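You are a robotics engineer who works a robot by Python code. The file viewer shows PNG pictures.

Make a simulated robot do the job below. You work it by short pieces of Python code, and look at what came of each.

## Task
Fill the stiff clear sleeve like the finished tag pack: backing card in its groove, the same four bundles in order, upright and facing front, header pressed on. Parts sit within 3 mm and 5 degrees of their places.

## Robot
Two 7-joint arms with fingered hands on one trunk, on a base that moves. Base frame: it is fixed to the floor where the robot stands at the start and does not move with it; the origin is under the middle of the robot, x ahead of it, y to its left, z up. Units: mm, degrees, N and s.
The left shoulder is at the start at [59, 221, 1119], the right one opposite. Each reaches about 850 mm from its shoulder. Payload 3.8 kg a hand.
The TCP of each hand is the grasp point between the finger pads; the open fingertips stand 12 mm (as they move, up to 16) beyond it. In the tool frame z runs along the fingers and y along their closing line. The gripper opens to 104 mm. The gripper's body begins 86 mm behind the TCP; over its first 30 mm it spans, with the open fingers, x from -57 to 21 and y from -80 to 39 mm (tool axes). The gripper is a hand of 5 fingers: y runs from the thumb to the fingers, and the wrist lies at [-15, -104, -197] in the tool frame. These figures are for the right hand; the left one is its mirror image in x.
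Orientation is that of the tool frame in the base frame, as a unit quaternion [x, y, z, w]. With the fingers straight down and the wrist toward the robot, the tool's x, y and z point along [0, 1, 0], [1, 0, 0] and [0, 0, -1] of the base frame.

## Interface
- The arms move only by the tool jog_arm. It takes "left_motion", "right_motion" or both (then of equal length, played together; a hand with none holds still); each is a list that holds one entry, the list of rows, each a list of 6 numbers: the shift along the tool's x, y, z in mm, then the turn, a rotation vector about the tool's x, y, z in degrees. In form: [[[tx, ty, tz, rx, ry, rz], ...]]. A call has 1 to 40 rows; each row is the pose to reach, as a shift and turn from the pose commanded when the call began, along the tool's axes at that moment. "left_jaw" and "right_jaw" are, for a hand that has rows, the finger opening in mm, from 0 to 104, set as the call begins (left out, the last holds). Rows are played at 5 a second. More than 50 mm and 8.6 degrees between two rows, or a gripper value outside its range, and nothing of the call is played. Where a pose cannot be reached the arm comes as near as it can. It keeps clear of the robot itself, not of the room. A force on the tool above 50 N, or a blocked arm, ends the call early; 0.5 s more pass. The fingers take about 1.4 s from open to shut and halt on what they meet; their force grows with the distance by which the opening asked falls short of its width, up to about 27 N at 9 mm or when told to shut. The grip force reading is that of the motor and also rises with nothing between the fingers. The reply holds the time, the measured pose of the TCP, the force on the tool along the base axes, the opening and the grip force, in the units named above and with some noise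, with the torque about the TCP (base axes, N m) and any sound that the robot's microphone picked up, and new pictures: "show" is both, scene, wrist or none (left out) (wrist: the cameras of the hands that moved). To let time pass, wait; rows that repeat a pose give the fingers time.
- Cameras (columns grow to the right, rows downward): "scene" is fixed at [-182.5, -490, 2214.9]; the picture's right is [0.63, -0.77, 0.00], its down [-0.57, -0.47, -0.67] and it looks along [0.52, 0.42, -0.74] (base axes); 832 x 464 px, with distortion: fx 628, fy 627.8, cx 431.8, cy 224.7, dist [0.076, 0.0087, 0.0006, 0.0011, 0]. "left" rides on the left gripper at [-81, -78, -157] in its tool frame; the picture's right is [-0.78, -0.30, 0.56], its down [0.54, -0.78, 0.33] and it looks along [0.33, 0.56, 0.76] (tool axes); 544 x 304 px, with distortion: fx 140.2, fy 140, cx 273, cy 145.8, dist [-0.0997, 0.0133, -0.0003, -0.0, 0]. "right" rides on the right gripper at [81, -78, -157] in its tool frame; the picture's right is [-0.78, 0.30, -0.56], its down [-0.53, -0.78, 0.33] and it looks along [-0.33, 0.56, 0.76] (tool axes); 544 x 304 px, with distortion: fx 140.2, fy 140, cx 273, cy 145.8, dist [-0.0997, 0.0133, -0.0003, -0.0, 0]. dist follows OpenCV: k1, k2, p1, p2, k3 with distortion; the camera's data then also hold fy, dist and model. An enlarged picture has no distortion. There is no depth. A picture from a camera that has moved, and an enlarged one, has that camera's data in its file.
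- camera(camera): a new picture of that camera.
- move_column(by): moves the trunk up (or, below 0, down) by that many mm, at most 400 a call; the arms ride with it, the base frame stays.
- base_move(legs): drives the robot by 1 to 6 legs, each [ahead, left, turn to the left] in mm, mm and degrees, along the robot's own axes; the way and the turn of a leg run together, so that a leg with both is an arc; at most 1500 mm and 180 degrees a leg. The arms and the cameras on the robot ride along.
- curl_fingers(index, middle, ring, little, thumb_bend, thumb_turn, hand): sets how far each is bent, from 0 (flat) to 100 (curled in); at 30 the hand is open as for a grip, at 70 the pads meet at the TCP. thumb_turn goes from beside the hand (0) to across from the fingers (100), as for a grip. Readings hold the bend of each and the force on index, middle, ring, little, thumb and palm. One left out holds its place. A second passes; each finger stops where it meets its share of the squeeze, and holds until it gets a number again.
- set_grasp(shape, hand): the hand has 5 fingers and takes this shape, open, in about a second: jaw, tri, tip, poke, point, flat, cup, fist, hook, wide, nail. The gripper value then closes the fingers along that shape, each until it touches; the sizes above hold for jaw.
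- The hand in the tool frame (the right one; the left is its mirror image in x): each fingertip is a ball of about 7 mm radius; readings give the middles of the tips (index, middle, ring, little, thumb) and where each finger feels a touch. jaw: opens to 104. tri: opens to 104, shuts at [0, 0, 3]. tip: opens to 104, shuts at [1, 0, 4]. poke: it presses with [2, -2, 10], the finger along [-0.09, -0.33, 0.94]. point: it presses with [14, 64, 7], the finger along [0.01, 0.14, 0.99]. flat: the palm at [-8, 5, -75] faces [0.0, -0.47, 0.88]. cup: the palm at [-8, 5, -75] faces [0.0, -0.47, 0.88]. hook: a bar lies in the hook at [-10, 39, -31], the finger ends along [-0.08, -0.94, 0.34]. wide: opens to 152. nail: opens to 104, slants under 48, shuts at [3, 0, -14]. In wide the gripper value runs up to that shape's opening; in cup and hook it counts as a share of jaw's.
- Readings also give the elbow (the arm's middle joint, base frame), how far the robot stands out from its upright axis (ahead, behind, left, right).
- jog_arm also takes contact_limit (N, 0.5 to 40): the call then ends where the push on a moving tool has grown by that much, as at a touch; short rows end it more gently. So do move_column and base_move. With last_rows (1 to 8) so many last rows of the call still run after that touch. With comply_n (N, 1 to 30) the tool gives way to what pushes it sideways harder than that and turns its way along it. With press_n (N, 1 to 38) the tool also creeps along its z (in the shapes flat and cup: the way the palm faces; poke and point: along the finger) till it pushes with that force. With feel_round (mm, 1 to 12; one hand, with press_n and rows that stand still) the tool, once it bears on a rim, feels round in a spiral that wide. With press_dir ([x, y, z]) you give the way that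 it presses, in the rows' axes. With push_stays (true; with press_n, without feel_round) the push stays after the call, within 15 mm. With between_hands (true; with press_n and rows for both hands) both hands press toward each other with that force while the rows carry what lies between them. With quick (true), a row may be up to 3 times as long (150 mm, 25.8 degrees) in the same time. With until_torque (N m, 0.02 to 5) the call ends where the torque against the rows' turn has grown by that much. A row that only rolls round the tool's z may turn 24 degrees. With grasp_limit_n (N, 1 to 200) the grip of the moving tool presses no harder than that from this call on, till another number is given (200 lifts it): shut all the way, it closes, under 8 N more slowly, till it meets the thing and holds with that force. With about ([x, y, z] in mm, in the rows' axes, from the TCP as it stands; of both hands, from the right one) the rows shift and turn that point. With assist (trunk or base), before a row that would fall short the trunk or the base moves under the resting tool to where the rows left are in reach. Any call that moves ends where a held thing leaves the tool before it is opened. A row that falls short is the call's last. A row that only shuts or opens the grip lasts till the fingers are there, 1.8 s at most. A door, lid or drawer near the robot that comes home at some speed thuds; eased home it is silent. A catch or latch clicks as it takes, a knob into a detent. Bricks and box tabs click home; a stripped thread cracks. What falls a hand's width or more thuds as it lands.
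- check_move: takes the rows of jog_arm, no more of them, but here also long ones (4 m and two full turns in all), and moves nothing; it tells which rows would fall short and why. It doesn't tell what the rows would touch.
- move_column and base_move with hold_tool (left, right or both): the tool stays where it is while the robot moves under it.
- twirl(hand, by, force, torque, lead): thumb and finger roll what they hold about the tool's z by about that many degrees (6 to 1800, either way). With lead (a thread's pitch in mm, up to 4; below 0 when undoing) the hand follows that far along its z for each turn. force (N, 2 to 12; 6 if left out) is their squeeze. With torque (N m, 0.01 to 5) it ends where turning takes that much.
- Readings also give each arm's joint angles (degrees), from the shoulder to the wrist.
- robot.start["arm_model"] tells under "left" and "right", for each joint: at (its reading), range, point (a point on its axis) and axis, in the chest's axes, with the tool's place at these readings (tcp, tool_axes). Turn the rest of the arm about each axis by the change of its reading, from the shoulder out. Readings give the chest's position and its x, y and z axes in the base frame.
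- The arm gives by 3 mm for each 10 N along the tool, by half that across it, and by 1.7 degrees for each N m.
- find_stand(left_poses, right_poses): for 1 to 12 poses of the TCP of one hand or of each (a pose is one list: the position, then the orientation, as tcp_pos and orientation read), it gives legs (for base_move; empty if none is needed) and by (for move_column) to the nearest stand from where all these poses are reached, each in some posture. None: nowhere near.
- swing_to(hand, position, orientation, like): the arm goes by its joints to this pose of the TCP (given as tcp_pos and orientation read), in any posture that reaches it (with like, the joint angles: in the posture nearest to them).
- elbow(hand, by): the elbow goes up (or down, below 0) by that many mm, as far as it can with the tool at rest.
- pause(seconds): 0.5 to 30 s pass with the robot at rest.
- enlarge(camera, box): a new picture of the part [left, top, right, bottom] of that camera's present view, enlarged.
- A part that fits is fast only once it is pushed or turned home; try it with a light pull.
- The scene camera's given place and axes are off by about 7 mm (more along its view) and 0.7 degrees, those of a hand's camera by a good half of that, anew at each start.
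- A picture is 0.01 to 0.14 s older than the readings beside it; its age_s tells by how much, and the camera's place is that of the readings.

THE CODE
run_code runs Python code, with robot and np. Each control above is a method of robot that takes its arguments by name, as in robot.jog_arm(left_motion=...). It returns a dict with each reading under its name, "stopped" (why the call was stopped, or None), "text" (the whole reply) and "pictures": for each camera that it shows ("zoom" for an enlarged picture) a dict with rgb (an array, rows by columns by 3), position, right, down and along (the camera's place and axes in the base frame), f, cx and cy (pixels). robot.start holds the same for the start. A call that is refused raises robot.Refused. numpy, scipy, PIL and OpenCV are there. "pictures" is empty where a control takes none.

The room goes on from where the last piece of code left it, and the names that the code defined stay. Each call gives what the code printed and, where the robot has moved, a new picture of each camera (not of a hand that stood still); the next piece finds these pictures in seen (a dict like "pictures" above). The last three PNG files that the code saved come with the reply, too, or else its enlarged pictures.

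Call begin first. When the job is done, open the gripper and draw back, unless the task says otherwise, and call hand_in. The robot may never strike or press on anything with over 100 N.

Request:
begin()

```text
The code runs in /workdir/runs/start0.
time_s: 0.0
left_tcp_pos: [430.3, 413.9, 1144.0]
left_orientation: [0.707, 0.708, 0.001, 0.001]
left_ft_force: [0.6, 0.3, 0.1]
left_torque: [0.0, -0.02, -0.01]
left_gripper_width: 103.6
left_gripper_force: 0.0
left_shape: jaw
left_bend: [30.0, 30.0, 30.0, 30.0, 30.0, 97.0]
left_finger forces: [0.0, 0.0, 0.0, 0.0, 0.0, 0.0]
left_fingertips: [[-6.0, 58.3, 1.7], [11.4, 59.3, 4.0], [28.0, 60.2, 0.1], [42.8, 56.9, -18.6], [-0.2, -59.3, 1.9]]
left_joint angles: [48.1, 85.6, 4.4, 110.2, 87.8, -96.8, 20.0]
left_elbow: [96.6, 513.0, 1122.4]
right_tcp_pos: [456.2, -51.9, 1154.4]
right_orientation: [0.707, 0.707, 0.0, 0.0]
right_ft_force: [0.3, 0.4, -0.2]
right_torque: [-0.05, 0.0, -0.02]
right_gripper_width: 103.5
right_gripper_force: 0.0
right_shape: jaw
right_bend: [30.0, 30.0, 30.0, 30.0, 30.0, 97.0]
right_finger forces: [0.0, 0.0, 0.0, 0.0, 0.0, 0.0]
right_fingertips: [[5.8, 57.8, 3.3], [-11.5, 57.9, 3.8], [-27.6, 59.4, 0.4], [-42.8, 57.3, -19.1], [0.1, -59.2, 2.0]]
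right_joint angles: [109.7, 30.1, -58.9, 110.2, -107.6, 112.6, -109.8]
right_elbow: [315.9, -344.3, 1182.2]
trunk travel left (down, up): [-200.0, 256.0]
robot x, y, heading: [-2.0, -0.7, 0.0]
stands out: [532.0, 316.0, 576.0, 416.0]
chest position: [20.0, 0.0, 1125.7]
chest axes: [[0.9851, 0.0, -0.1721], [0.0, 1.0, -0.0001], [0.1721, 0.0001, 0.9851]]
at 0 s; pictures: scene, right, left
```

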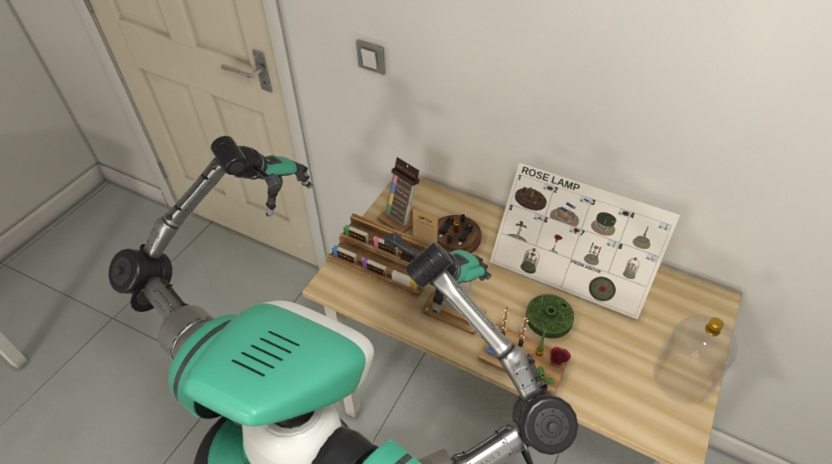

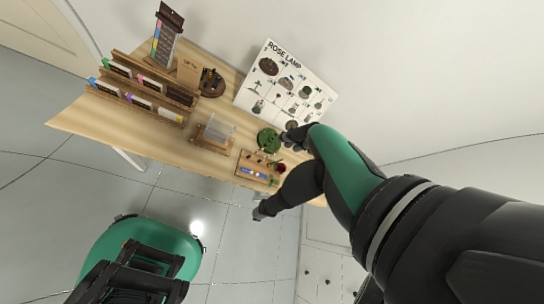

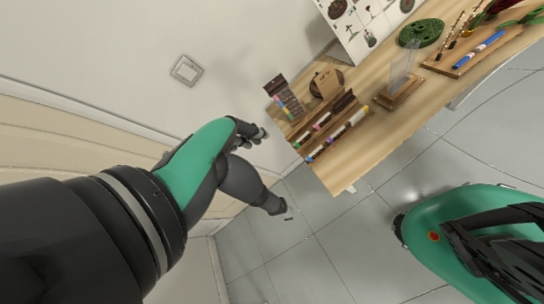

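```python
print(robot.start.keys())
r=robot.enlarge(camera="scene", box=[320,140,500,340])
r=robot.enlarge(camera="right", box=[70,0,250,160])
print(r['text'])
for k,v in robot.start['pictures'].items():
    print(k,{a:b for a,b in v.items() if a!='rgb'})
print(robot.start['arm_model'])
```

```text
dict_keys(['stopped', 'text', 'time_s', 'left_tcp_pos', 'left_orientation', 'left_ft_force', 'left_torque', 'left_gripper_width', 'left_gripper_force', 'left_shape', 'left_bend', 'left_finger forces', 'left_fingertips', 'left_joint angles', 'left_elbow', 'right_tcp_pos', 'right_orientation', 'right_ft_force', 'right_torque', 'right_gripper_width', 'right_gripper_force', 'right_shape', 'right_bend', 'right_finger forces', 'right_fingertips', 'right_joint angles', 'right_elbow', 'trunk travel left (down, up)', 'robot x, y, heading', 'stands out', 'chest position', 'chest axes', 'pictures', 'arm_model'])
1.58 times; it has an f, cx and cy of its own
scene {'position': array([-182.5, -490. , 2214.9]), 'right': array([ 0.6343, -0.7731,  0.    ]), 'down': array([-0.5745, -0.4713, -0.6692]), 'along': array([ 0.5174,  0.4245, -0.7431]), 'f': 628.0, 'cx': 431.8, 'cy': 224.7, 'fy': 627.8, 'dist': array([0.076 , 0.0087, 0.0006, 0.0011, 0.    ]), 'model': 'radial', 'age_s': 0.118}
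right {'position': array([ 377.5,   29. , 1311.4]), 'right': array([ 0.2958, -0.7759,  0.5571]), 'down': array([-0.7778, -0.5343, -0.3311]), 'along': array([ 0.5547, -0.3353, -0.7615]), 'f': 140.2, 'cx': 273.0, 'cy': 145.8, 'fy': 140.0, 'dist': array([-0.0997,  0.0133, -0.0003, -0.    ,  0.    ]), 'model': 'radial', 'age_s': 0.106}
left {'position': array([ 351.4,  332.7, 1301.6]), 'right': array([-0.2945, -0.7782, -0.5547]), 'down': array([-0.7788,  0.5318, -0.3325]), 'along': array([ 0.5537,  0.3341, -0.7627]), 'f': 140.2, 'cx': 273.0, 'cy': 145.8, 'fy': 140.0, 'dist': array([-0.0997,  0.0133, -0.0003, -0.    ,  0.    ]), 'model': 'radial', 'age_s': 0.104}
{'left': {'at': [48.07, 85.63, 4.45, 110.23, 87.82, -96.78, 20.05], 'range': [[-66.0, 170.0], [-23.0, 147.0], [-147.0, 147.0], [2.0, 144.0], [-164.0, 164.0], [-115.0, 115.0], [-172.0, 172.0]], 'point': [[39.7, 152.0, 0.2], [39.7, 221.0, 0.2], [44.7, 308.3, -4.2], [74.3, 512.3, 8.9], [139.9, 504.5, 95.6], [262.9, 428.8, 265.5], [303.0, 428.8, 228.0]], 'axis': [[0.0, -1.0, -0.0001], [0.6681, -0.0001, 0.7441], [-0.0567, -0.9971, 0.0508], [0.7915, -0.076, -0.6064], [-0.5513, 0.3393, -0.7622], [-0.2334, -0.9398, -0.2496], [-0.7303, 0.0, 0.6832]], 'slides': [False, False, False, False, False, False, False], 'tcp': [399.7, 413.7, 89.2], 'tool_axes': [[-0.0008, 1.0, -0.0008], [0.9851, 0.0009, 0.1721], [0.1721, -0.0006, -0.9851]]}, 'right': {'at': [109.75, 30.07, -58.93, 110.23, -107.61, 112.56, -109.82], 'range': [[-66.0, 170.0], [-23.0, 147.0], [-147.0, 147.0], [2.0, 144.0], [-164.0, 164.0], [-115.0, 115.0], [-172.0, 172.0]], 'point': [[39.7, -152.2, 0.2], [39.7, -221.2, 0.2], [111.0, -265.1, 25.8], [284.3, -345.6, 104.3], [302.3, -260.8, 170.4], [287.5, -67.0, 279.8], [327.7, -67.0, 242.3]], 'axis': [[0.0, -1.0, -0.0001],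 [0.3381, 0.0001, -0.9411], [0.8144, -0.5011, 0.2925], [-0.533, -0.4467, 0.7186], [-0.0663, 0.8687, 0.4908], [-0.6428, 0.3391, -0.6869], [0.7302, 0.0, -0.6832]], 'slides': [False, False, False, False, False, False, False], 'tcp': [424.3, -52.0, 103.5], 'tool_axes': [[0.0, 1.0, 0.0], [0.9851, 0.0, 0.172], [0.172, 0.0, -0.9851]]}}
at 0 s; pictures: 002_zoom.png, 003_zoom.png
```

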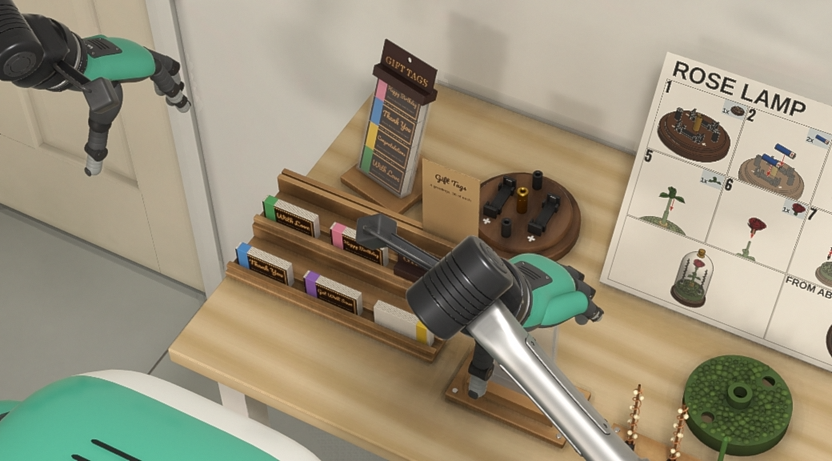

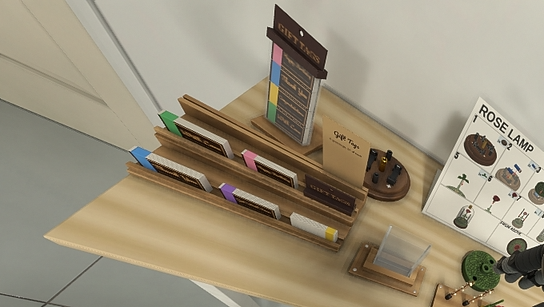

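```python
import numpy as np, cv2, os, time
from scipy.spatial.transform import Rotation as Rot
from PIL import Image
np.set_printoptions(precision=2, suppress=True, linewidth=160)
S={'last':robot.start}
def upd(r):
    if 'left_tcp_pos' in r or 'right_tcp_pos' in r:
        d=dict(S['last']); d.update(r); S['last']=d
    return r
def pose(h,r=None):
    r=r or S['last']
    return np.array(r[h+'_tcp_pos'],float), Rot.from_quat(r[h+'_orientation']).as_matrix()
def ray(pic,u,v):
    f=pic['f']; fy=pic.get('fy',f)
    K=np.array([[f,0,pic['cx']],[0,fy,pic['cy']],[0,0,1.]])
    d=pic.get('dist',None)
    if d is not None:
        p=cv2.undistortPointsIter(np.array([[[u,v]]],float),K,np.array(d,float),None,None,(cv2.TERM_CRITERIA_COUNT|cv2.TERM_CRITERIA_EPS,100,1e-9))[0,0]
    else:
        p=np.array([(u-pic['cx'])/f,(v-pic['cy'])/fy])
    w=p[0]*np.array(pic['right'])+p[1]*np.array(pic['down'])+np.array(pic['along'])
    return np.array(pic['position'],float), w/np.linalg.norm(w)
def proj(pic,P):
    P=np.atleast_2d(np.array(P,float))-np.array(pic['position'])
    x=P@np.array(pic['right']); y=P@np.array(pic['down']); z=P@np.array(pic['along'])
    x=x/z;y=y/z
    d=pic.get('dist',None)
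    if d is not None:
        k1,k2,p1,p2,k3=d; r2=x*x+y*y; c=1+k1*r2+k2*r2**2+k3*r2**3
        x,y=x*c+2*p1*x*y+p2*(r2+2*x*x), y*c+p1*(r2+2*y*y)+2*p2*x*y
    return np.stack([pic['f']*x+pic['cx'],pic.get('fy',pic['f'])*y+pic['cy']],1)
def tri(obs):
    A=np.zeros((3,3));b=np.zeros(3);rs=[]
    for pic,u,v in obs:
        o,d=ray(pic,u,v); M=np.eye(3)-np.outer(d,d); A+=M;b+=M@o;rs.append((o,M))
    P=np.linalg.solve(A,b)
    return P,np.array([np.linalg.norm(M@(P-o)) for o,M in rs])
def onplane(pic,u,v,ax,val):
    o,d=ray(pic,u,v); return o+d*(val-o[ax])/d[ax]
def zoom(cam,box):
    return robot.enlarge(camera=cam,box=[int(b) for b in box])['pictures']['zoom']
def save(pic,name,s=1):
    im=Image.fromarray(pic['rgb'] if isinstance(pic,dict) else pic)
    if s!=1: im=im.resize((int(im.width*s),int(im.height*s)),Image.BICUBIC)
    im.save(name)
zs1=zoom('scene',[360,150,470,240])
zs2=zoom('scene',[320,200,440,300])
print({a:b for a,b in zs1.items() if a!='rgb'}, zs1['rgb'].shape)
zr1=zoom('right',[140,0,230,100])
```

```text
{'position': array([-182.5, -490. , 2214.9]), 'right': array([ 0.63, -0.77,  0.  ]), 'down': array([-0.57, -0.47, -0.67]), 'along': array([ 0.52,  0.42, -0.74]), 'f': 3219.4, 'cx': 501.8, 'cy': 382.4, 'age_s': 0.118} (461, 832, 3)
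at 0 s; pictures: 004_zoom.png, 005_zoom.png, 006_zoom.png
```

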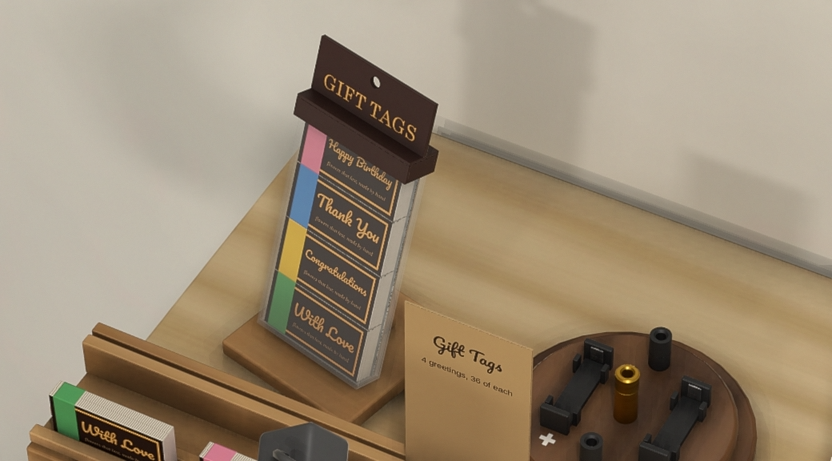

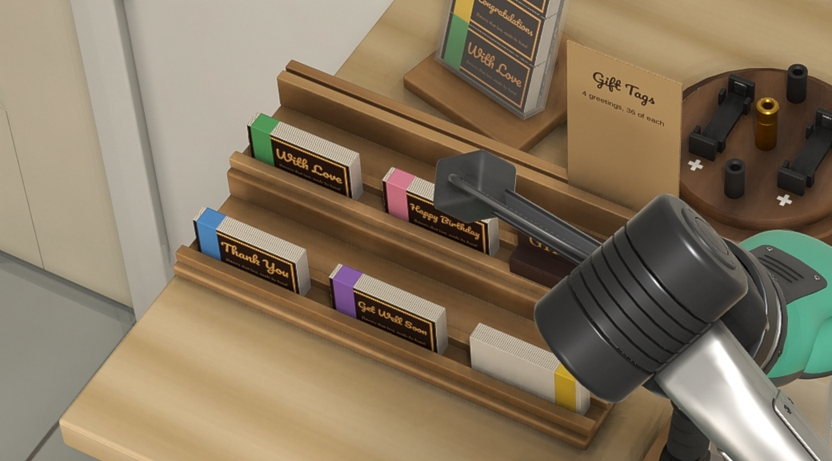

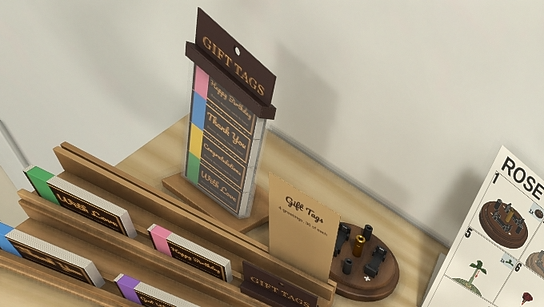

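```python
P0=robot.start['pictures']
zr0=zoom('right',[70,0,250,160])
print('header top left', tri([(zs1,324,36),(zr1,198,7)]))
print('header top right', tri([(zs1,437,104),(zr1,277,68)]))
print('card TL', tri([(zs1,405,301),(zr1,270,173)]))
print('card TR', tri([(zs1,532,347),(zr1,340,217)]))
print('table corner', tri([(zs2,60,421),(zr0,44,238),(P0['left'],334,196)]))
print('green TL', tri([(zs2,249,125),(zr0,158,114)]))
print('blue TL', tri([(zs2,194,220),(zr0,128,150)]))
```

```text
header top left (array([820.14, 437.56, 990.18]), array([19.63, 19.63]))
header top right (array([ 771.61,  315.68, 1038.21]), array([18.3, 18.3]))
card TL (array([ 633.21,  223.59, 1056.08]), array([17.13, 17.13]))
card TR (array([ 630.02,  151.7 , 1074.39]), array([12., 12.]))
table corner (array([403.63, 425.83, 781.86]), array([24.21, 11.74, 13.18]))
green TL (array([718.35, 628.94, 646.26]), array([3.52, 3.52]))
blue TL (array([614.2 , 578.4 , 661.75]), array([4.09, 4.09]))
at 0 s; pictures: 007_zoom.png
```

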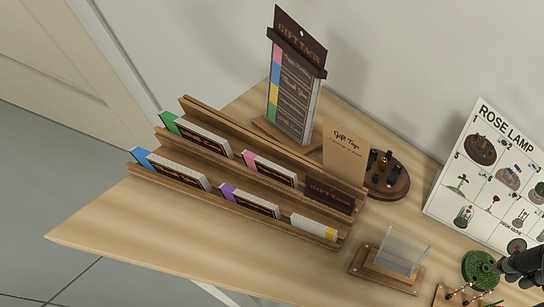

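```python
zl0=zoom('left',[250,30,450,180])
def rows_to(h,p1,R1,p0=None,R0=None,step=40,astep=7,n=None):
    if p0 is None: p0,R0=pose(h)
    p1=np.array(p1,float)
    if R1 is None: R1=R0
    d=R0.T@(p1-p0); rv=Rot.from_matrix(R0.T@R1).as_rotvec(degrees=True)
    if n is None: n=int(max(1,np.ceil(np.linalg.norm(d)/step),np.ceil(np.linalg.norm(rv)/astep)))
    return [[float(x) for x in np.r_[d*(i+1)/n,rv*(i+1)/n]] for i in range(n)]
def brief(r,h):
    p,R=pose(h,r)
    print(h,'pos',p,'F',r.get(h+'_ft_force'),'T',r.get(h+'_torque'),'w',r.get(h+'_gripper_width'),'gf',r.get(h+'_gripper_force'),'ff',r.get(h+'_finger forces'),'stop',r['stopped'],'t',r['time_s'])
def goto(h,p1,R1=None,step=40,astep=7,hold=0,q=False,**kw):
    rows=rows_to(h,p1,R1,step=step,astep=astep)
    rows+= [rows[-1]]*hold
    r=upd(robot.jog_arm(**{h+'_motion':[rows]},**kw))
    if not q: brief(r,h)
    return r
def chk(h,p1,R1=None):
    rows=rows_to(h,p1,R1)
    r=robot.check_move(**{h+'_motion':[rows]}); print(r['text']); return r
print('corner',tri([(P0['right'],44,123),(P0['left'],334,196)]))
chk('right',[420,-330,1154])
```

```text
corner (array([411.56, 415.39, 783.43]), array([0.31, 0.31]))
every row is in reach
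right fingertips at the last pose, as now bent (base frame): [[478.0, -324.0, 1152.0], [479.0, -341.0, 1151.0], [479.0, -358.0, 1155.0], [477.0, -373.0, 1174.0], [361.0, -330.0, 1153.0]]
at 0 s; pictures: scene, 008_zoom.png
```

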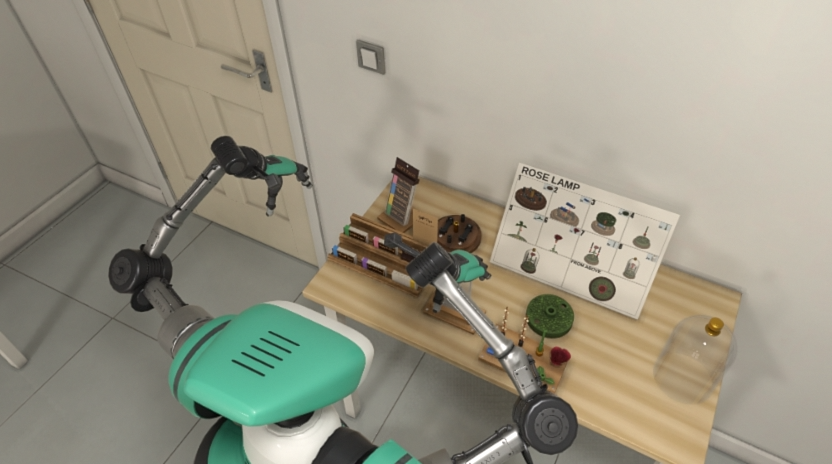

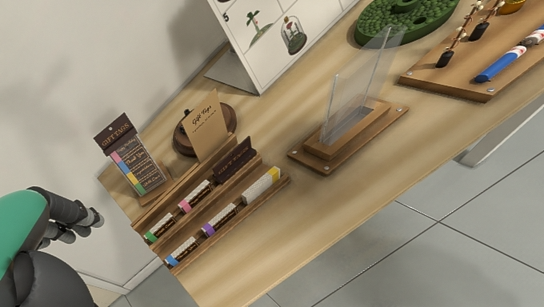

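```python
r=goto('right',[400,-300,1154])
print(r['right_joint angles'], r['right_elbow'])
zs3=zoom('scene',[390,240,500,345])
zs4=zoom('scene',[365,200,460,300])
```

```text
right pos [ 399.6 -299.3 1154.9] F [-0.2, -0.2, 0.7] T [-0.01, -0.02, 0.0] w 103.5 gf 0.2 ff [0.0, 0.0, 0.0, 0.1, 0.0, 0.0] stop None t 2.0
[111.8, 82.6, -57.2, 124.8, -87.8, 98.5, -138.5] [113.7, -506.4, 1155.7]
at 2 s; pictures: scene, right, 012_zoom.png, 013_zoom.png
```

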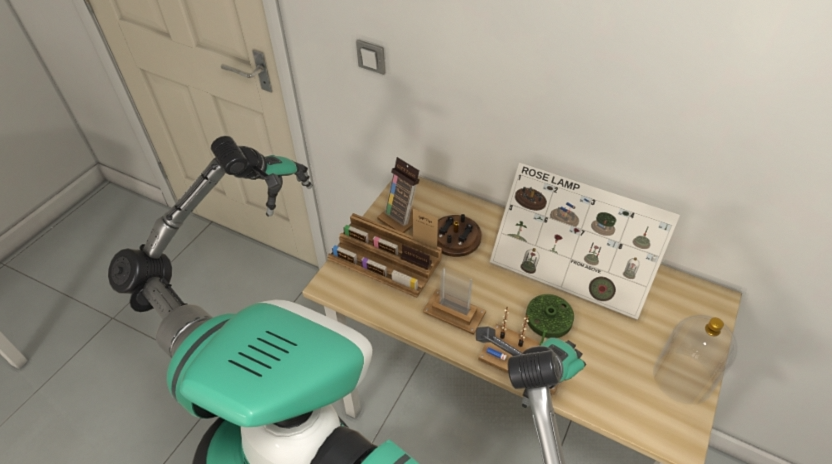

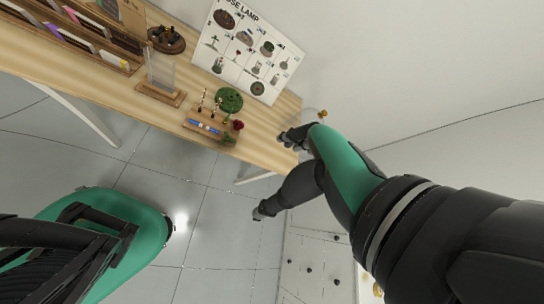

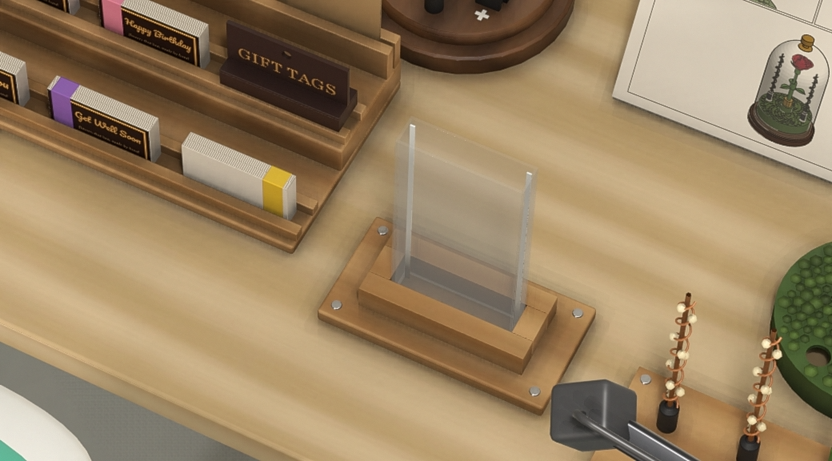

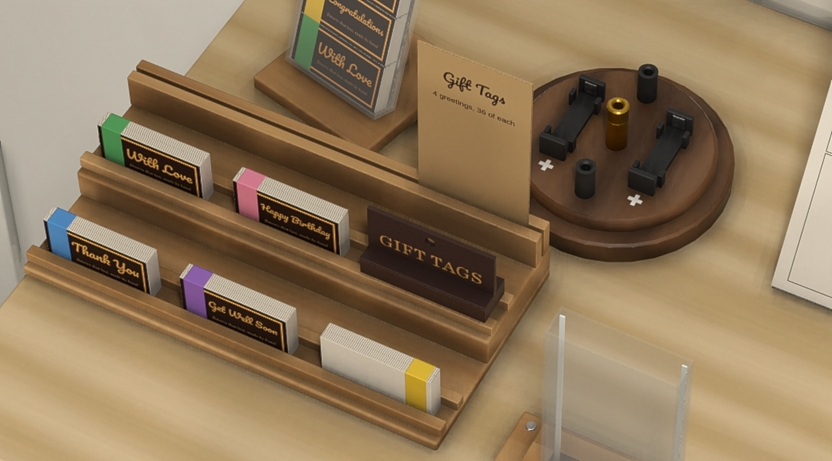

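```python
print('sleeve screw FL',tri([(zr0,352,267),(zl0,327,168),(zs3,336,305)]))
print('sleeve screw FR',tri([(zr0,411,292),(zl0,399,110),(zs3,535,391)]))
print('rib top L',tri([(zr0,392,226),(zl0,338,75),(zs3,413,125)]))
print('rib top R',tri([(zr0,430,246),(zl0,390,28),(zs3,529,173)]))
print('card TL', tri([(zr0,323,112),(zl0,181,124),(zs4,418,40)]))
print('card TR', tri([(zr0,368,141),(zl0,216,89),(zs4,533,83)]))
print('pack hdr TL', tri([(zr0,275,4),(zl0,94,137),(zs1,324,36)]))
print('pack hdr TR', tri([(zr0,328,50),(zl0,124,112),(zs1,437,104)]))
print('green TL', tri([(zr0,158,114),(zl0,143,238),(zs4,98,125)]))
print('blue TL', tri([(zr0,128,150),(zl0,166,260),(zs4,44,219)]))
print('yellow TR', tri([(zr0,338,232),(zl0,274,167),(zs4,440,370)]))
print(zr0['f'],zr0['cx'],zr0['cy'],zr0['along'],zl0['f'],zl0['cx'],zl0['cy'],zl0['along'])
```

```text
sleeve screw FL (array([554.72, 113.55, 828.66]), array([13.07,  4.31, 14.99]))
sleeve screw FR (array([577.98, -12.1 , 827.36]), array([8.54, 5.98, 9.27]))
rib top L (array([593.41,  89.25, 978.77]), array([15.68,  5.83, 13.14]))
rib top R (array([605.89,  20.58, 978.94]), array([12.96,  7.04,  9.86]))
card TL (array([687.86, 267.49, 994.38]), array([18.53,  2.43, 17.02]))
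card TR (array([697.53, 195.93, 998.2 ]), array([14.66,  3.31, 12.3 ]))
pack hdr TL (array([ 794.56,  412.82, 1015.85]), array([19.44,  3.25, 21.19]))
pack hdr TR (array([ 793.82,  333.13, 1014.3 ]), array([20.08,  2.12, 18.91]))
green TL (array([606.95, 454.86, 862.08]), array([15.9 , 12.87, 24.94]))
blue TL (array([541.83, 438.03, 843.28]), array([14.2, 14.8, 26.1]))
yellow TR (array([593.54, 173.82, 858.22]), array([17.65,  6.09, 16.98]))
221.6 487.2 279.3 [ 0.55 -0.34 -0.76] 235.2 110.5 238.3 [ 0.55  0.33 -0.76]
at 2 s; pictures: none, as the robot has not moved
```

```python
print('sleeve screw FL',tri([(zr0,352,267),(zl0,327,168)]))
print('sleeve screw FR',tri([(zr0,411,292),(zl0,399,110)]))
print('rib top L',tri([(zr0,392,226),(zl0,338,75)]))
print('rib top R',tri([(zr0,430,246),(zl0,390,28)]))
print('card TL', tri([(zr0,323,112),(zl0,181,124)]))
print('card TR', tri([(zr0,368,141),(zl0,216,89)]))
print('pack hdr TL', tri([(zr0,275,4),(zl0,94,137)]))
print('pack hdr TR', tri([(zr0,328,50),(zl0,124,112)]))
print('green TL', tri([(zr0,158,114),(zl0,143,238)]))
print('blue TL', tri([(zr0,128,150),(zl0,166,260)]))
print('yellow TR', tri([(zr0,338,232),(zl0,274,167)]))
print('corner',tri([(zr0,44,238),(P0['left'],334,196)]))
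```

```text
sleeve screw FL (array([568.66, 106.3 , 810.83]), array([1.65, 1.65]))
sleeve screw FR (array([590.19, -22.06, 809.62]), array([1.73, 1.73]))
rib top L (array([613.92,  77.72, 956.08]), array([0.57, 0.57]))
rib top R (array([625.73,   6.39, 956.83]), array([1.27, 1.27]))
card TL (array([715.51, 264.87, 971.63]), array([0.83, 0.83]))
card TR (array([720.33, 190.66, 979.04]), array([0.12, 0.12]))
pack hdr TL (array([825.79, 415.94, 995.18]), array([3.13, 3.13]))
pack hdr TR (array([830.42, 334.47, 990.33]), array([1.94, 1.94]))
green TL (array([624.58, 454.02, 845.81]), array([5.23, 5.23]))
blue TL (array([554.9 , 432.75, 832.99]), array([5.12, 5.12]))
yellow TR (array([615.43, 166.02, 827.1 ]), array([0.87, 0.87]))
corner (array([410.85, 416.04, 778.36]), array([1.61, 1.61]))
at 2 s; pictures: none, as the robot has not moved
```

```python
def Rdown(yaw=0,pitch=0,roll=0):
    # fingers down; yaw about base z; pitch>0: fingers lean ahead; roll about the yawed ahead axis
    B=np.array([[0,1,0],[1,0,0],[0,0,-1.]]).T
    return Rot.from_euler('ZYX',[yaw,-pitch,roll],degrees=True).as_matrix()@B
VIEWS=[]
def look(cam,P,w=180,keep=True,tag=''):
    # enlarged picture around base point P
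    full=robot.camera(camera=cam)['pictures'][cam]
    u,v=proj(full,P)[0]
    W,H=(832,464) if cam=='scene' else (544,304)
    h=w*H/W
    l=np.clip(u-w/2,0,W-w); t=np.clip(v-h/2,0,H-h)
    z=zoom(cam,[l,t,l+w,t+h]); z['cam']=cam; z['tag']=tag
    if cam!='scene': z['pose']=pose(cam)
    if keep: VIEWS.append(z)
    return z
t0=time.time()
r=goto('left',[560,300,1090],Rdown(10))
print(r['left_joint angles'],r['left_elbow'])
a=look('left',[600,330,830],200)
b=look('left',[610,45,880],150)
print(time.time()-t0)
```

```text
left pos [ 558.7  299.9 1091.3] F [1.1, 0.2, 0.3] T [0.01, 0.01, 0.0] w 103.6 gf 0.2 ff [0.0, 0.0, 0.0, 0.1, 0.0, 0.0] stop None t 3.7
[-10.1, 132.6, 26.8, 102.5, 102.6, -55.1, 47.2] [151.7, 427.1, 1313.1]
3.0358047485351562
at 4 s; pictures: scene, left, 017_zoom.png, 019_zoom.png
```

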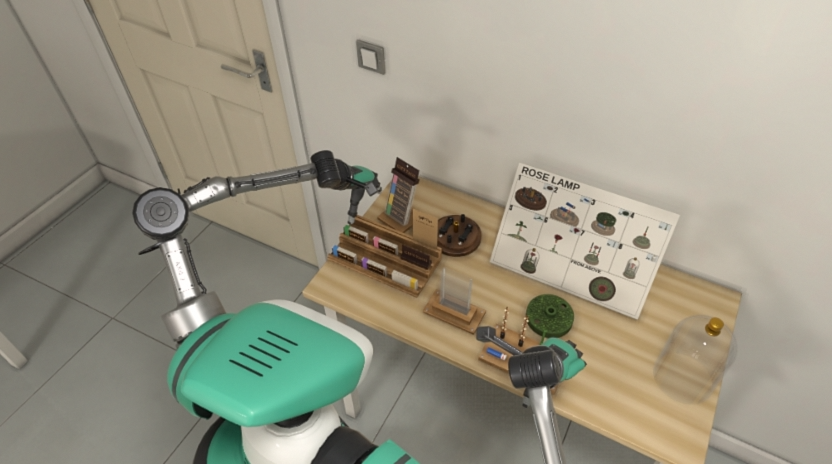

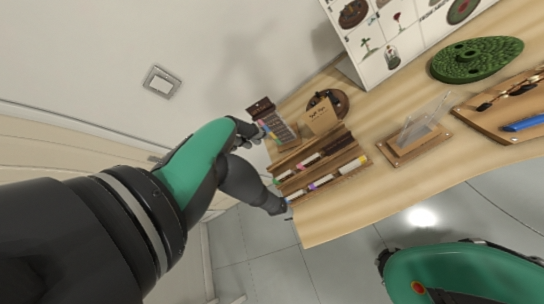

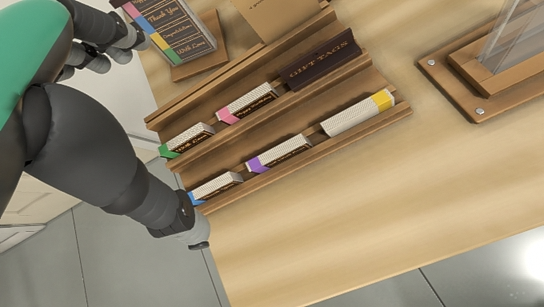

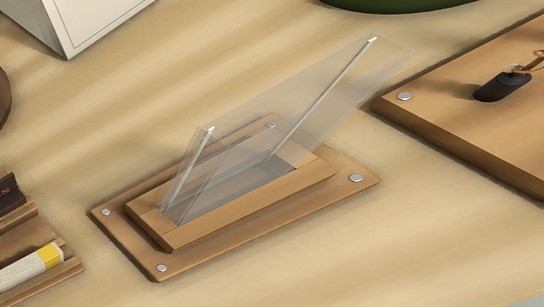

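```python
for i in range(4):
    r=robot.camera(camera='left'); p=r['pictures']['left']
    print(list(r.keys()) if i==0 else '', np.round(p['position'],2).tolist(),p['right'].tolist(),p['down'].tolist(),p['along'].tolist())
for i in range(4):
    r=upd(robot.pause(seconds=0.5)); print(r['left_tcp_pos'],r['left_orientation'],r['left_ft_force'])
    p=robot.camera(camera='left')['pictures']['left']
    print(np.round(p['position'],2).tolist(),p['right'].tolist(),p['down'].tolist(),p['along'].tolist())
z=zoom('left',[300,100,390,150]); print({k:(v.tolist() if hasattr(v,'tolist') else v) for k,v in z.items() if k!='rgb'},z['rgb'].shape)
print(r['text'])
```

```text
['stopped', 'text', 'taken', 'pictures'] [496.1, 206.5, 1249.3] [-0.1582, -0.8137, -0.5594] [-0.858, 0.3937, -0.3299] [0.4887, 0.4278, -0.7605]
 [496.1, 206.5, 1249.3] [-0.1582, -0.8137, -0.5594] [-0.858, 0.3937, -0.3299] [0.4887, 0.4278, -0.7605]
 [496.1, 206.5, 1249.3] [-0.1582, -0.8137, -0.5594] [-0.858, 0.3937, -0.3299] [0.4887, 0.4278, -0.7605]
 [496.1, 206.5, 1249.3] [-0.1582, -0.8137, -0.5594] [-0.858, 0.3937, -0.3299] [0.4887, 0.4278, -0.7605]
[558.8, 299.8, 1091.6] [0.644, 0.765, -0.001, -0.001] [-0.6, -0.4, -0.4]
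[497.1, 203.5, 1249.2] [-0.1601, -0.8151, -0.5567] [-0.8579, 0.3939, -0.33] [0.4882, 0.4248, -0.7624]
[558.8, 299.9, 1091.6] [0.644, 0.765, -0.001, -0.001] [0.9, 0.0, 0.4]
[497.1, 203.5, 1249.1] [-0.1601, -0.815, -0.5569] [-0.858, 0.3939, -0.3298] [0.4881, 0.425, -0.7623]
[558.7, 299.9, 1091.6] [0.644, 0.765, -0.001, -0.001] [0.0, 0.8, 0.0]
[497.1, 203.6, 1249.1] [-0.1601, -0.815, -0.5569] [-0.858, 0.3939, -0.3298] [0.4881, 0.425, -0.7623]
[558.7, 299.9, 1091.6] [0.644, 0.765, -0.001, -0.001] [-0.5, -0.7, -0.3]
[497.1, 203.6, 1249.1] [-0.1601, -0.815, -0.5569] [-0.858, 0.3939, -0.3298] [0.4881, 0.425, -0.7623]
{'position': [497.1, 203.6, 1249.1], 'right': [-0.1601, -0.815, -0.5569], 'down': [-0.858, 0.3939, -0.3298], 'along': [0.4881, 0.425, -0.7623], 'f': 758.7, 'cx': -146.7, 'cy': 276.6, 'age_s': 0.107} (307, 544, 3)
time_s: 5.8
left_tcp_pos: [558.7, 299.9, 1091.6]
left_orientation: [0.644, 0.765, -0.001, -0.001]
left_ft_force: [-0.5, -0.7, -0.3]
left_mean force: [-0.2, -0.17, -0.34]
left_torque: [-0.01, -0.03, 0.04]
left_gripper_width: 103.6
left_gripper_force: 0.0
left_shape: jaw
left_bend: [30.0, 30.0, 30.0, 30.0, 30.0, 97.0]
left_finger forces: [0.0, 0.0, 0.0, 0.0, 0.0, 0.0]
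left_fingertips: [[-6.0, 58.3, 1.7], [11.4, 59.3, 4.0], [28.0, 60.2, 0.1], [42.8, 56.9, -18.6], [-0.2, -59.3, 1.9]]
left_joint angles: [-10.2, 132.6, 26.9, 102.4, 102.6, -55.1, 47.3]
left_elbow: [151.7, 427.1, 1313.1]
right_tcp_pos: [399.0, -300.3, 1154.1]
right_orientation: [0.707, 0.707, 0.0, 0.0]
right_ft_force: [0.2, 0.3, -0.1]
right_mean force: [-0.11, 0.11, -0.3]
right_torque: [0.03, -0.01, -0.04]
right_gripper_width: 103.5
right_gripper_force: 0.1
right_shape: jaw
right_bend: [30.0, 30.0, 30.0, 30.0, 30.0, 97.0]
right_finger forces: [0.0, 0.0, 0.0, 0.1, 0.0, 0.0]
right_fingertips: [[5.8, 57.8, 3.3], [-11.5, 57.9, 3.8], [-27.6, 59.4, 0.4], [-42.8, 57.3, -19.1], [0.1, -59.2, 2.0]]
right_joint angles: [111.8, 82.5, -57.2, 124.7, -87.8, 98.6, -138.5]
right_elbow: [113.7, -506.4, 1155.7]
trunk travel left (down, up): [-205.0, 251.0]
robot x, y, heading: [-2.0, -0.7, 0.0]
stands out: [634.0, 316.0, 506.0, 577.0]
chest position: [18.9, -0.6, 1131.7]
chest axes: [[0.9862, 0.0, -0.1653], [0.0, 1.0, 0.0], [0.1653, 0.0, 0.9862]]
at 6 s; pictures: scene, 033_zoom.png
```

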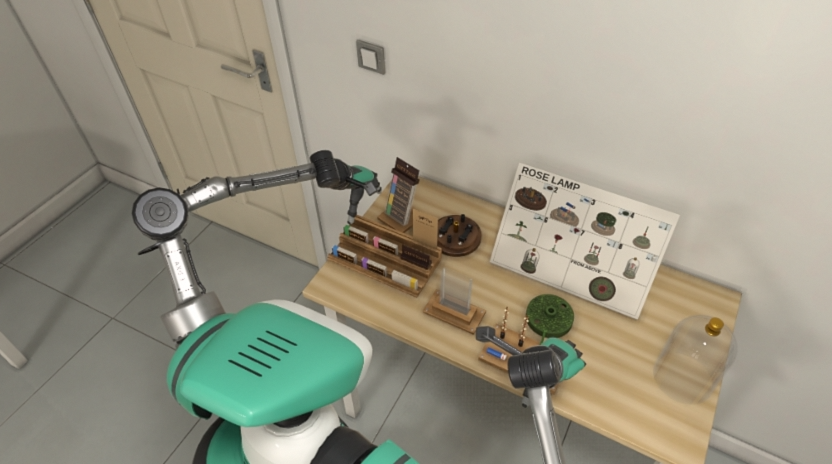

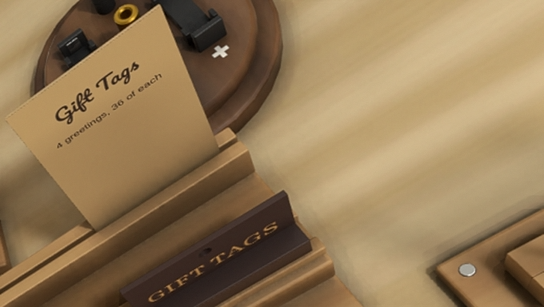

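```python
DIST={c:robot.start['pictures'][c] for c in ('scene','left','right')}
def settle(s=1.0):
    return upd(robot.pause(seconds=s))
def vcam(cam,target,fov=50,size=(1000,750),tiles=(2,2),up=(0,0,1),name=None):
    full=robot.camera(camera=cam)['pictures'][cam]
    W,H=(832,464) if cam=='scene' else (544,304)
    o=np.array(full['position'],float)
    al=np.array(target,float)-o; al/=np.linalg.norm(al)
    rt=np.cross(al,up); rt/=np.linalg.norm(rt); dn=np.cross(al,rt)
    w,h=size; f=w/2/np.tan(np.radians(fov/2))
    V=dict(position=o,right=rt,down=dn,along=al,f=f,cx=(w-1)/2,cy=(h-1)/2,cam=cam)
    M=np.array([full['right'],full['down'],full['along']],float).T
    U,_,Vt=np.linalg.svd(M); V['Rc']=U@Vt
    if cam!='scene': V['pose']=pose(cam)
    uu,vv=np.meshgrid(np.arange(w),np.arange(h))
    D=((uu-V['cx'])/f)[...,None]*rt+((vv-V['cy'])/f)[...,None]*dn+al
    out=np.zeros((h,w,3),np.float32); wt=np.zeros((h,w),np.float32)
    for i in range(tiles[0]):
        for j in range(tiles[1]):
            sub=D[j*h//tiles[1]:(j+1)*h//tiles[1],i*w//tiles[0]:(i+1)*w//tiles[0]][::8,::8].reshape(-1,3)
            sub=sub[sub@np.array(full['along'])>0.25]
            if len(sub)==0: continue
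            px=proj(full,o+sub)
            ok=(px[:,0]>0)&(px[:,0]<W)&(px[:,1]>0)&(px[:,1]<H)
            if ok.sum()<4: continue
            px=px[ok]; l,t=px.min(0)-2; r_,b=px.max(0)+2
            box=[max(0,np.floor(l)),max(0,np.floor(t)),min(W,np.ceil(r_)),min(H,np.ceil(b))]
            try: z=zoom(cam,box)
            except robot.Refused as e:
                print('refused',box,e); continue
            Z=D@V['Rc']; zz=np.maximum(Z[...,2],1e-3)
            mx=(z['f']*Z[...,0]/zz+z['cx']).astype(np.float32); my=(z['f']*Z[...,1]/zz+z['cy']).astype(np.float32)
            hh,ww=z['rgb'].shape[:2]
            im=cv2.remap(z['rgb'],mx,my,cv2.INTER_CUBIC,borderMode=cv2.BORDER_REPLICATE).astype(np.float32)
            g=np.clip(np.minimum(np.minimum(mx,ww-1-mx),np.minimum(my,hh-1-my)),0,20)**2*(z['f']/500)**4
            out+=im*g[...,None]; wt+=g
    V['rgb']=np.clip(out/np.maximum(wt,1e-6)[...,None],0,255).astype(np.uint8)
    if name: save(V,name)
    return V
t0=time.time()
CAL={'left':[],'right':[]}
v=vcam('left',[650,200,850],fov=75,size=(1200,900),tiles=(3,3),name='v0.png'); CAL['left'].append(v)
print(time.time()-t0)
```

```text
13.683602094650269
at 6 s; pictures: v0.png
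```

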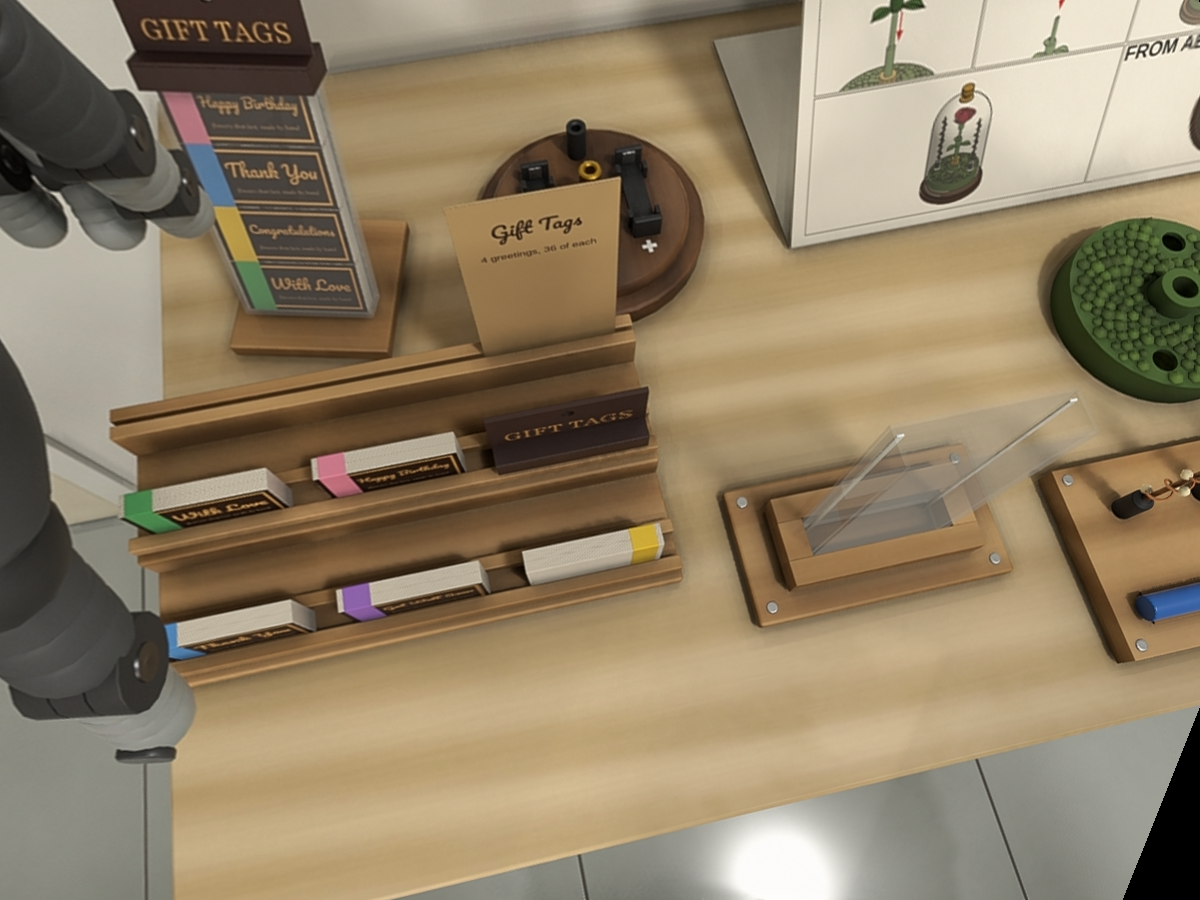

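```python
poses=[([560,170,1070],Rdown(10)),([580,130,1060],Rdown(-30)),([520,150,1040],Rdown(-25,25))]
for i,(p,R) in enumerate(poses):
    c=robot.check_move(left_motion=[rows_to('left',p,R)]); print(c['text'].split('\n')[0])
    if not c['text'].startswith('every'): continue
    r=goto('left',p,R); settle(1.5); print(S['last']['left_joint angles'])
    v=vcam('left',[650,200,850],fov=75,size=(1200,900),tiles=(3,3),name=f'v{i+1}.png'); CAL['left'].append(v)
```

```text
every row is in reach
left pos [ 559.8  169.5 1069.1] F [-0.2, 0.3, 0.1] T [0.01, -0.03, 0.01] w 103.6 gf 0.0 ff [0.0, 0.0, 0.0, 0.0, 0.1, 0.1] stop None t 7.1
[-28.9, 139.0, 50.9, 105.3, 90.7, -64.3, 68.9]
every row is in reach
left pos [ 579.8  130.6 1060.2] F [0.5, -0.5, 0.0] T [-0.01, -0.02, 0.03] w 103.6 gf 0.0 ff [0.1, 0.0, 0.1, 0.0, 0.0, 0.0] stop None t 10.2
[-41.0, 136.2, 60.3, 95.9, 106.3, -51.6, 18.3]
every row is in reach
left pos [ 519.9  149.3 1041.1] F [0.2, 0.2, 0.3] T [-0.01, 0.0, 0.04] w 103.6 gf 0.0 ff [0.0, 0.0, 0.1, 0.0, 0.0, 0.0] stop None t 12.9
[-35.1, 109.3, 51.7, 130.9, 57.1, -36.9, 55.7]
at 14 s; pictures: scene, left, v1.png, v2.png, v3.png
```

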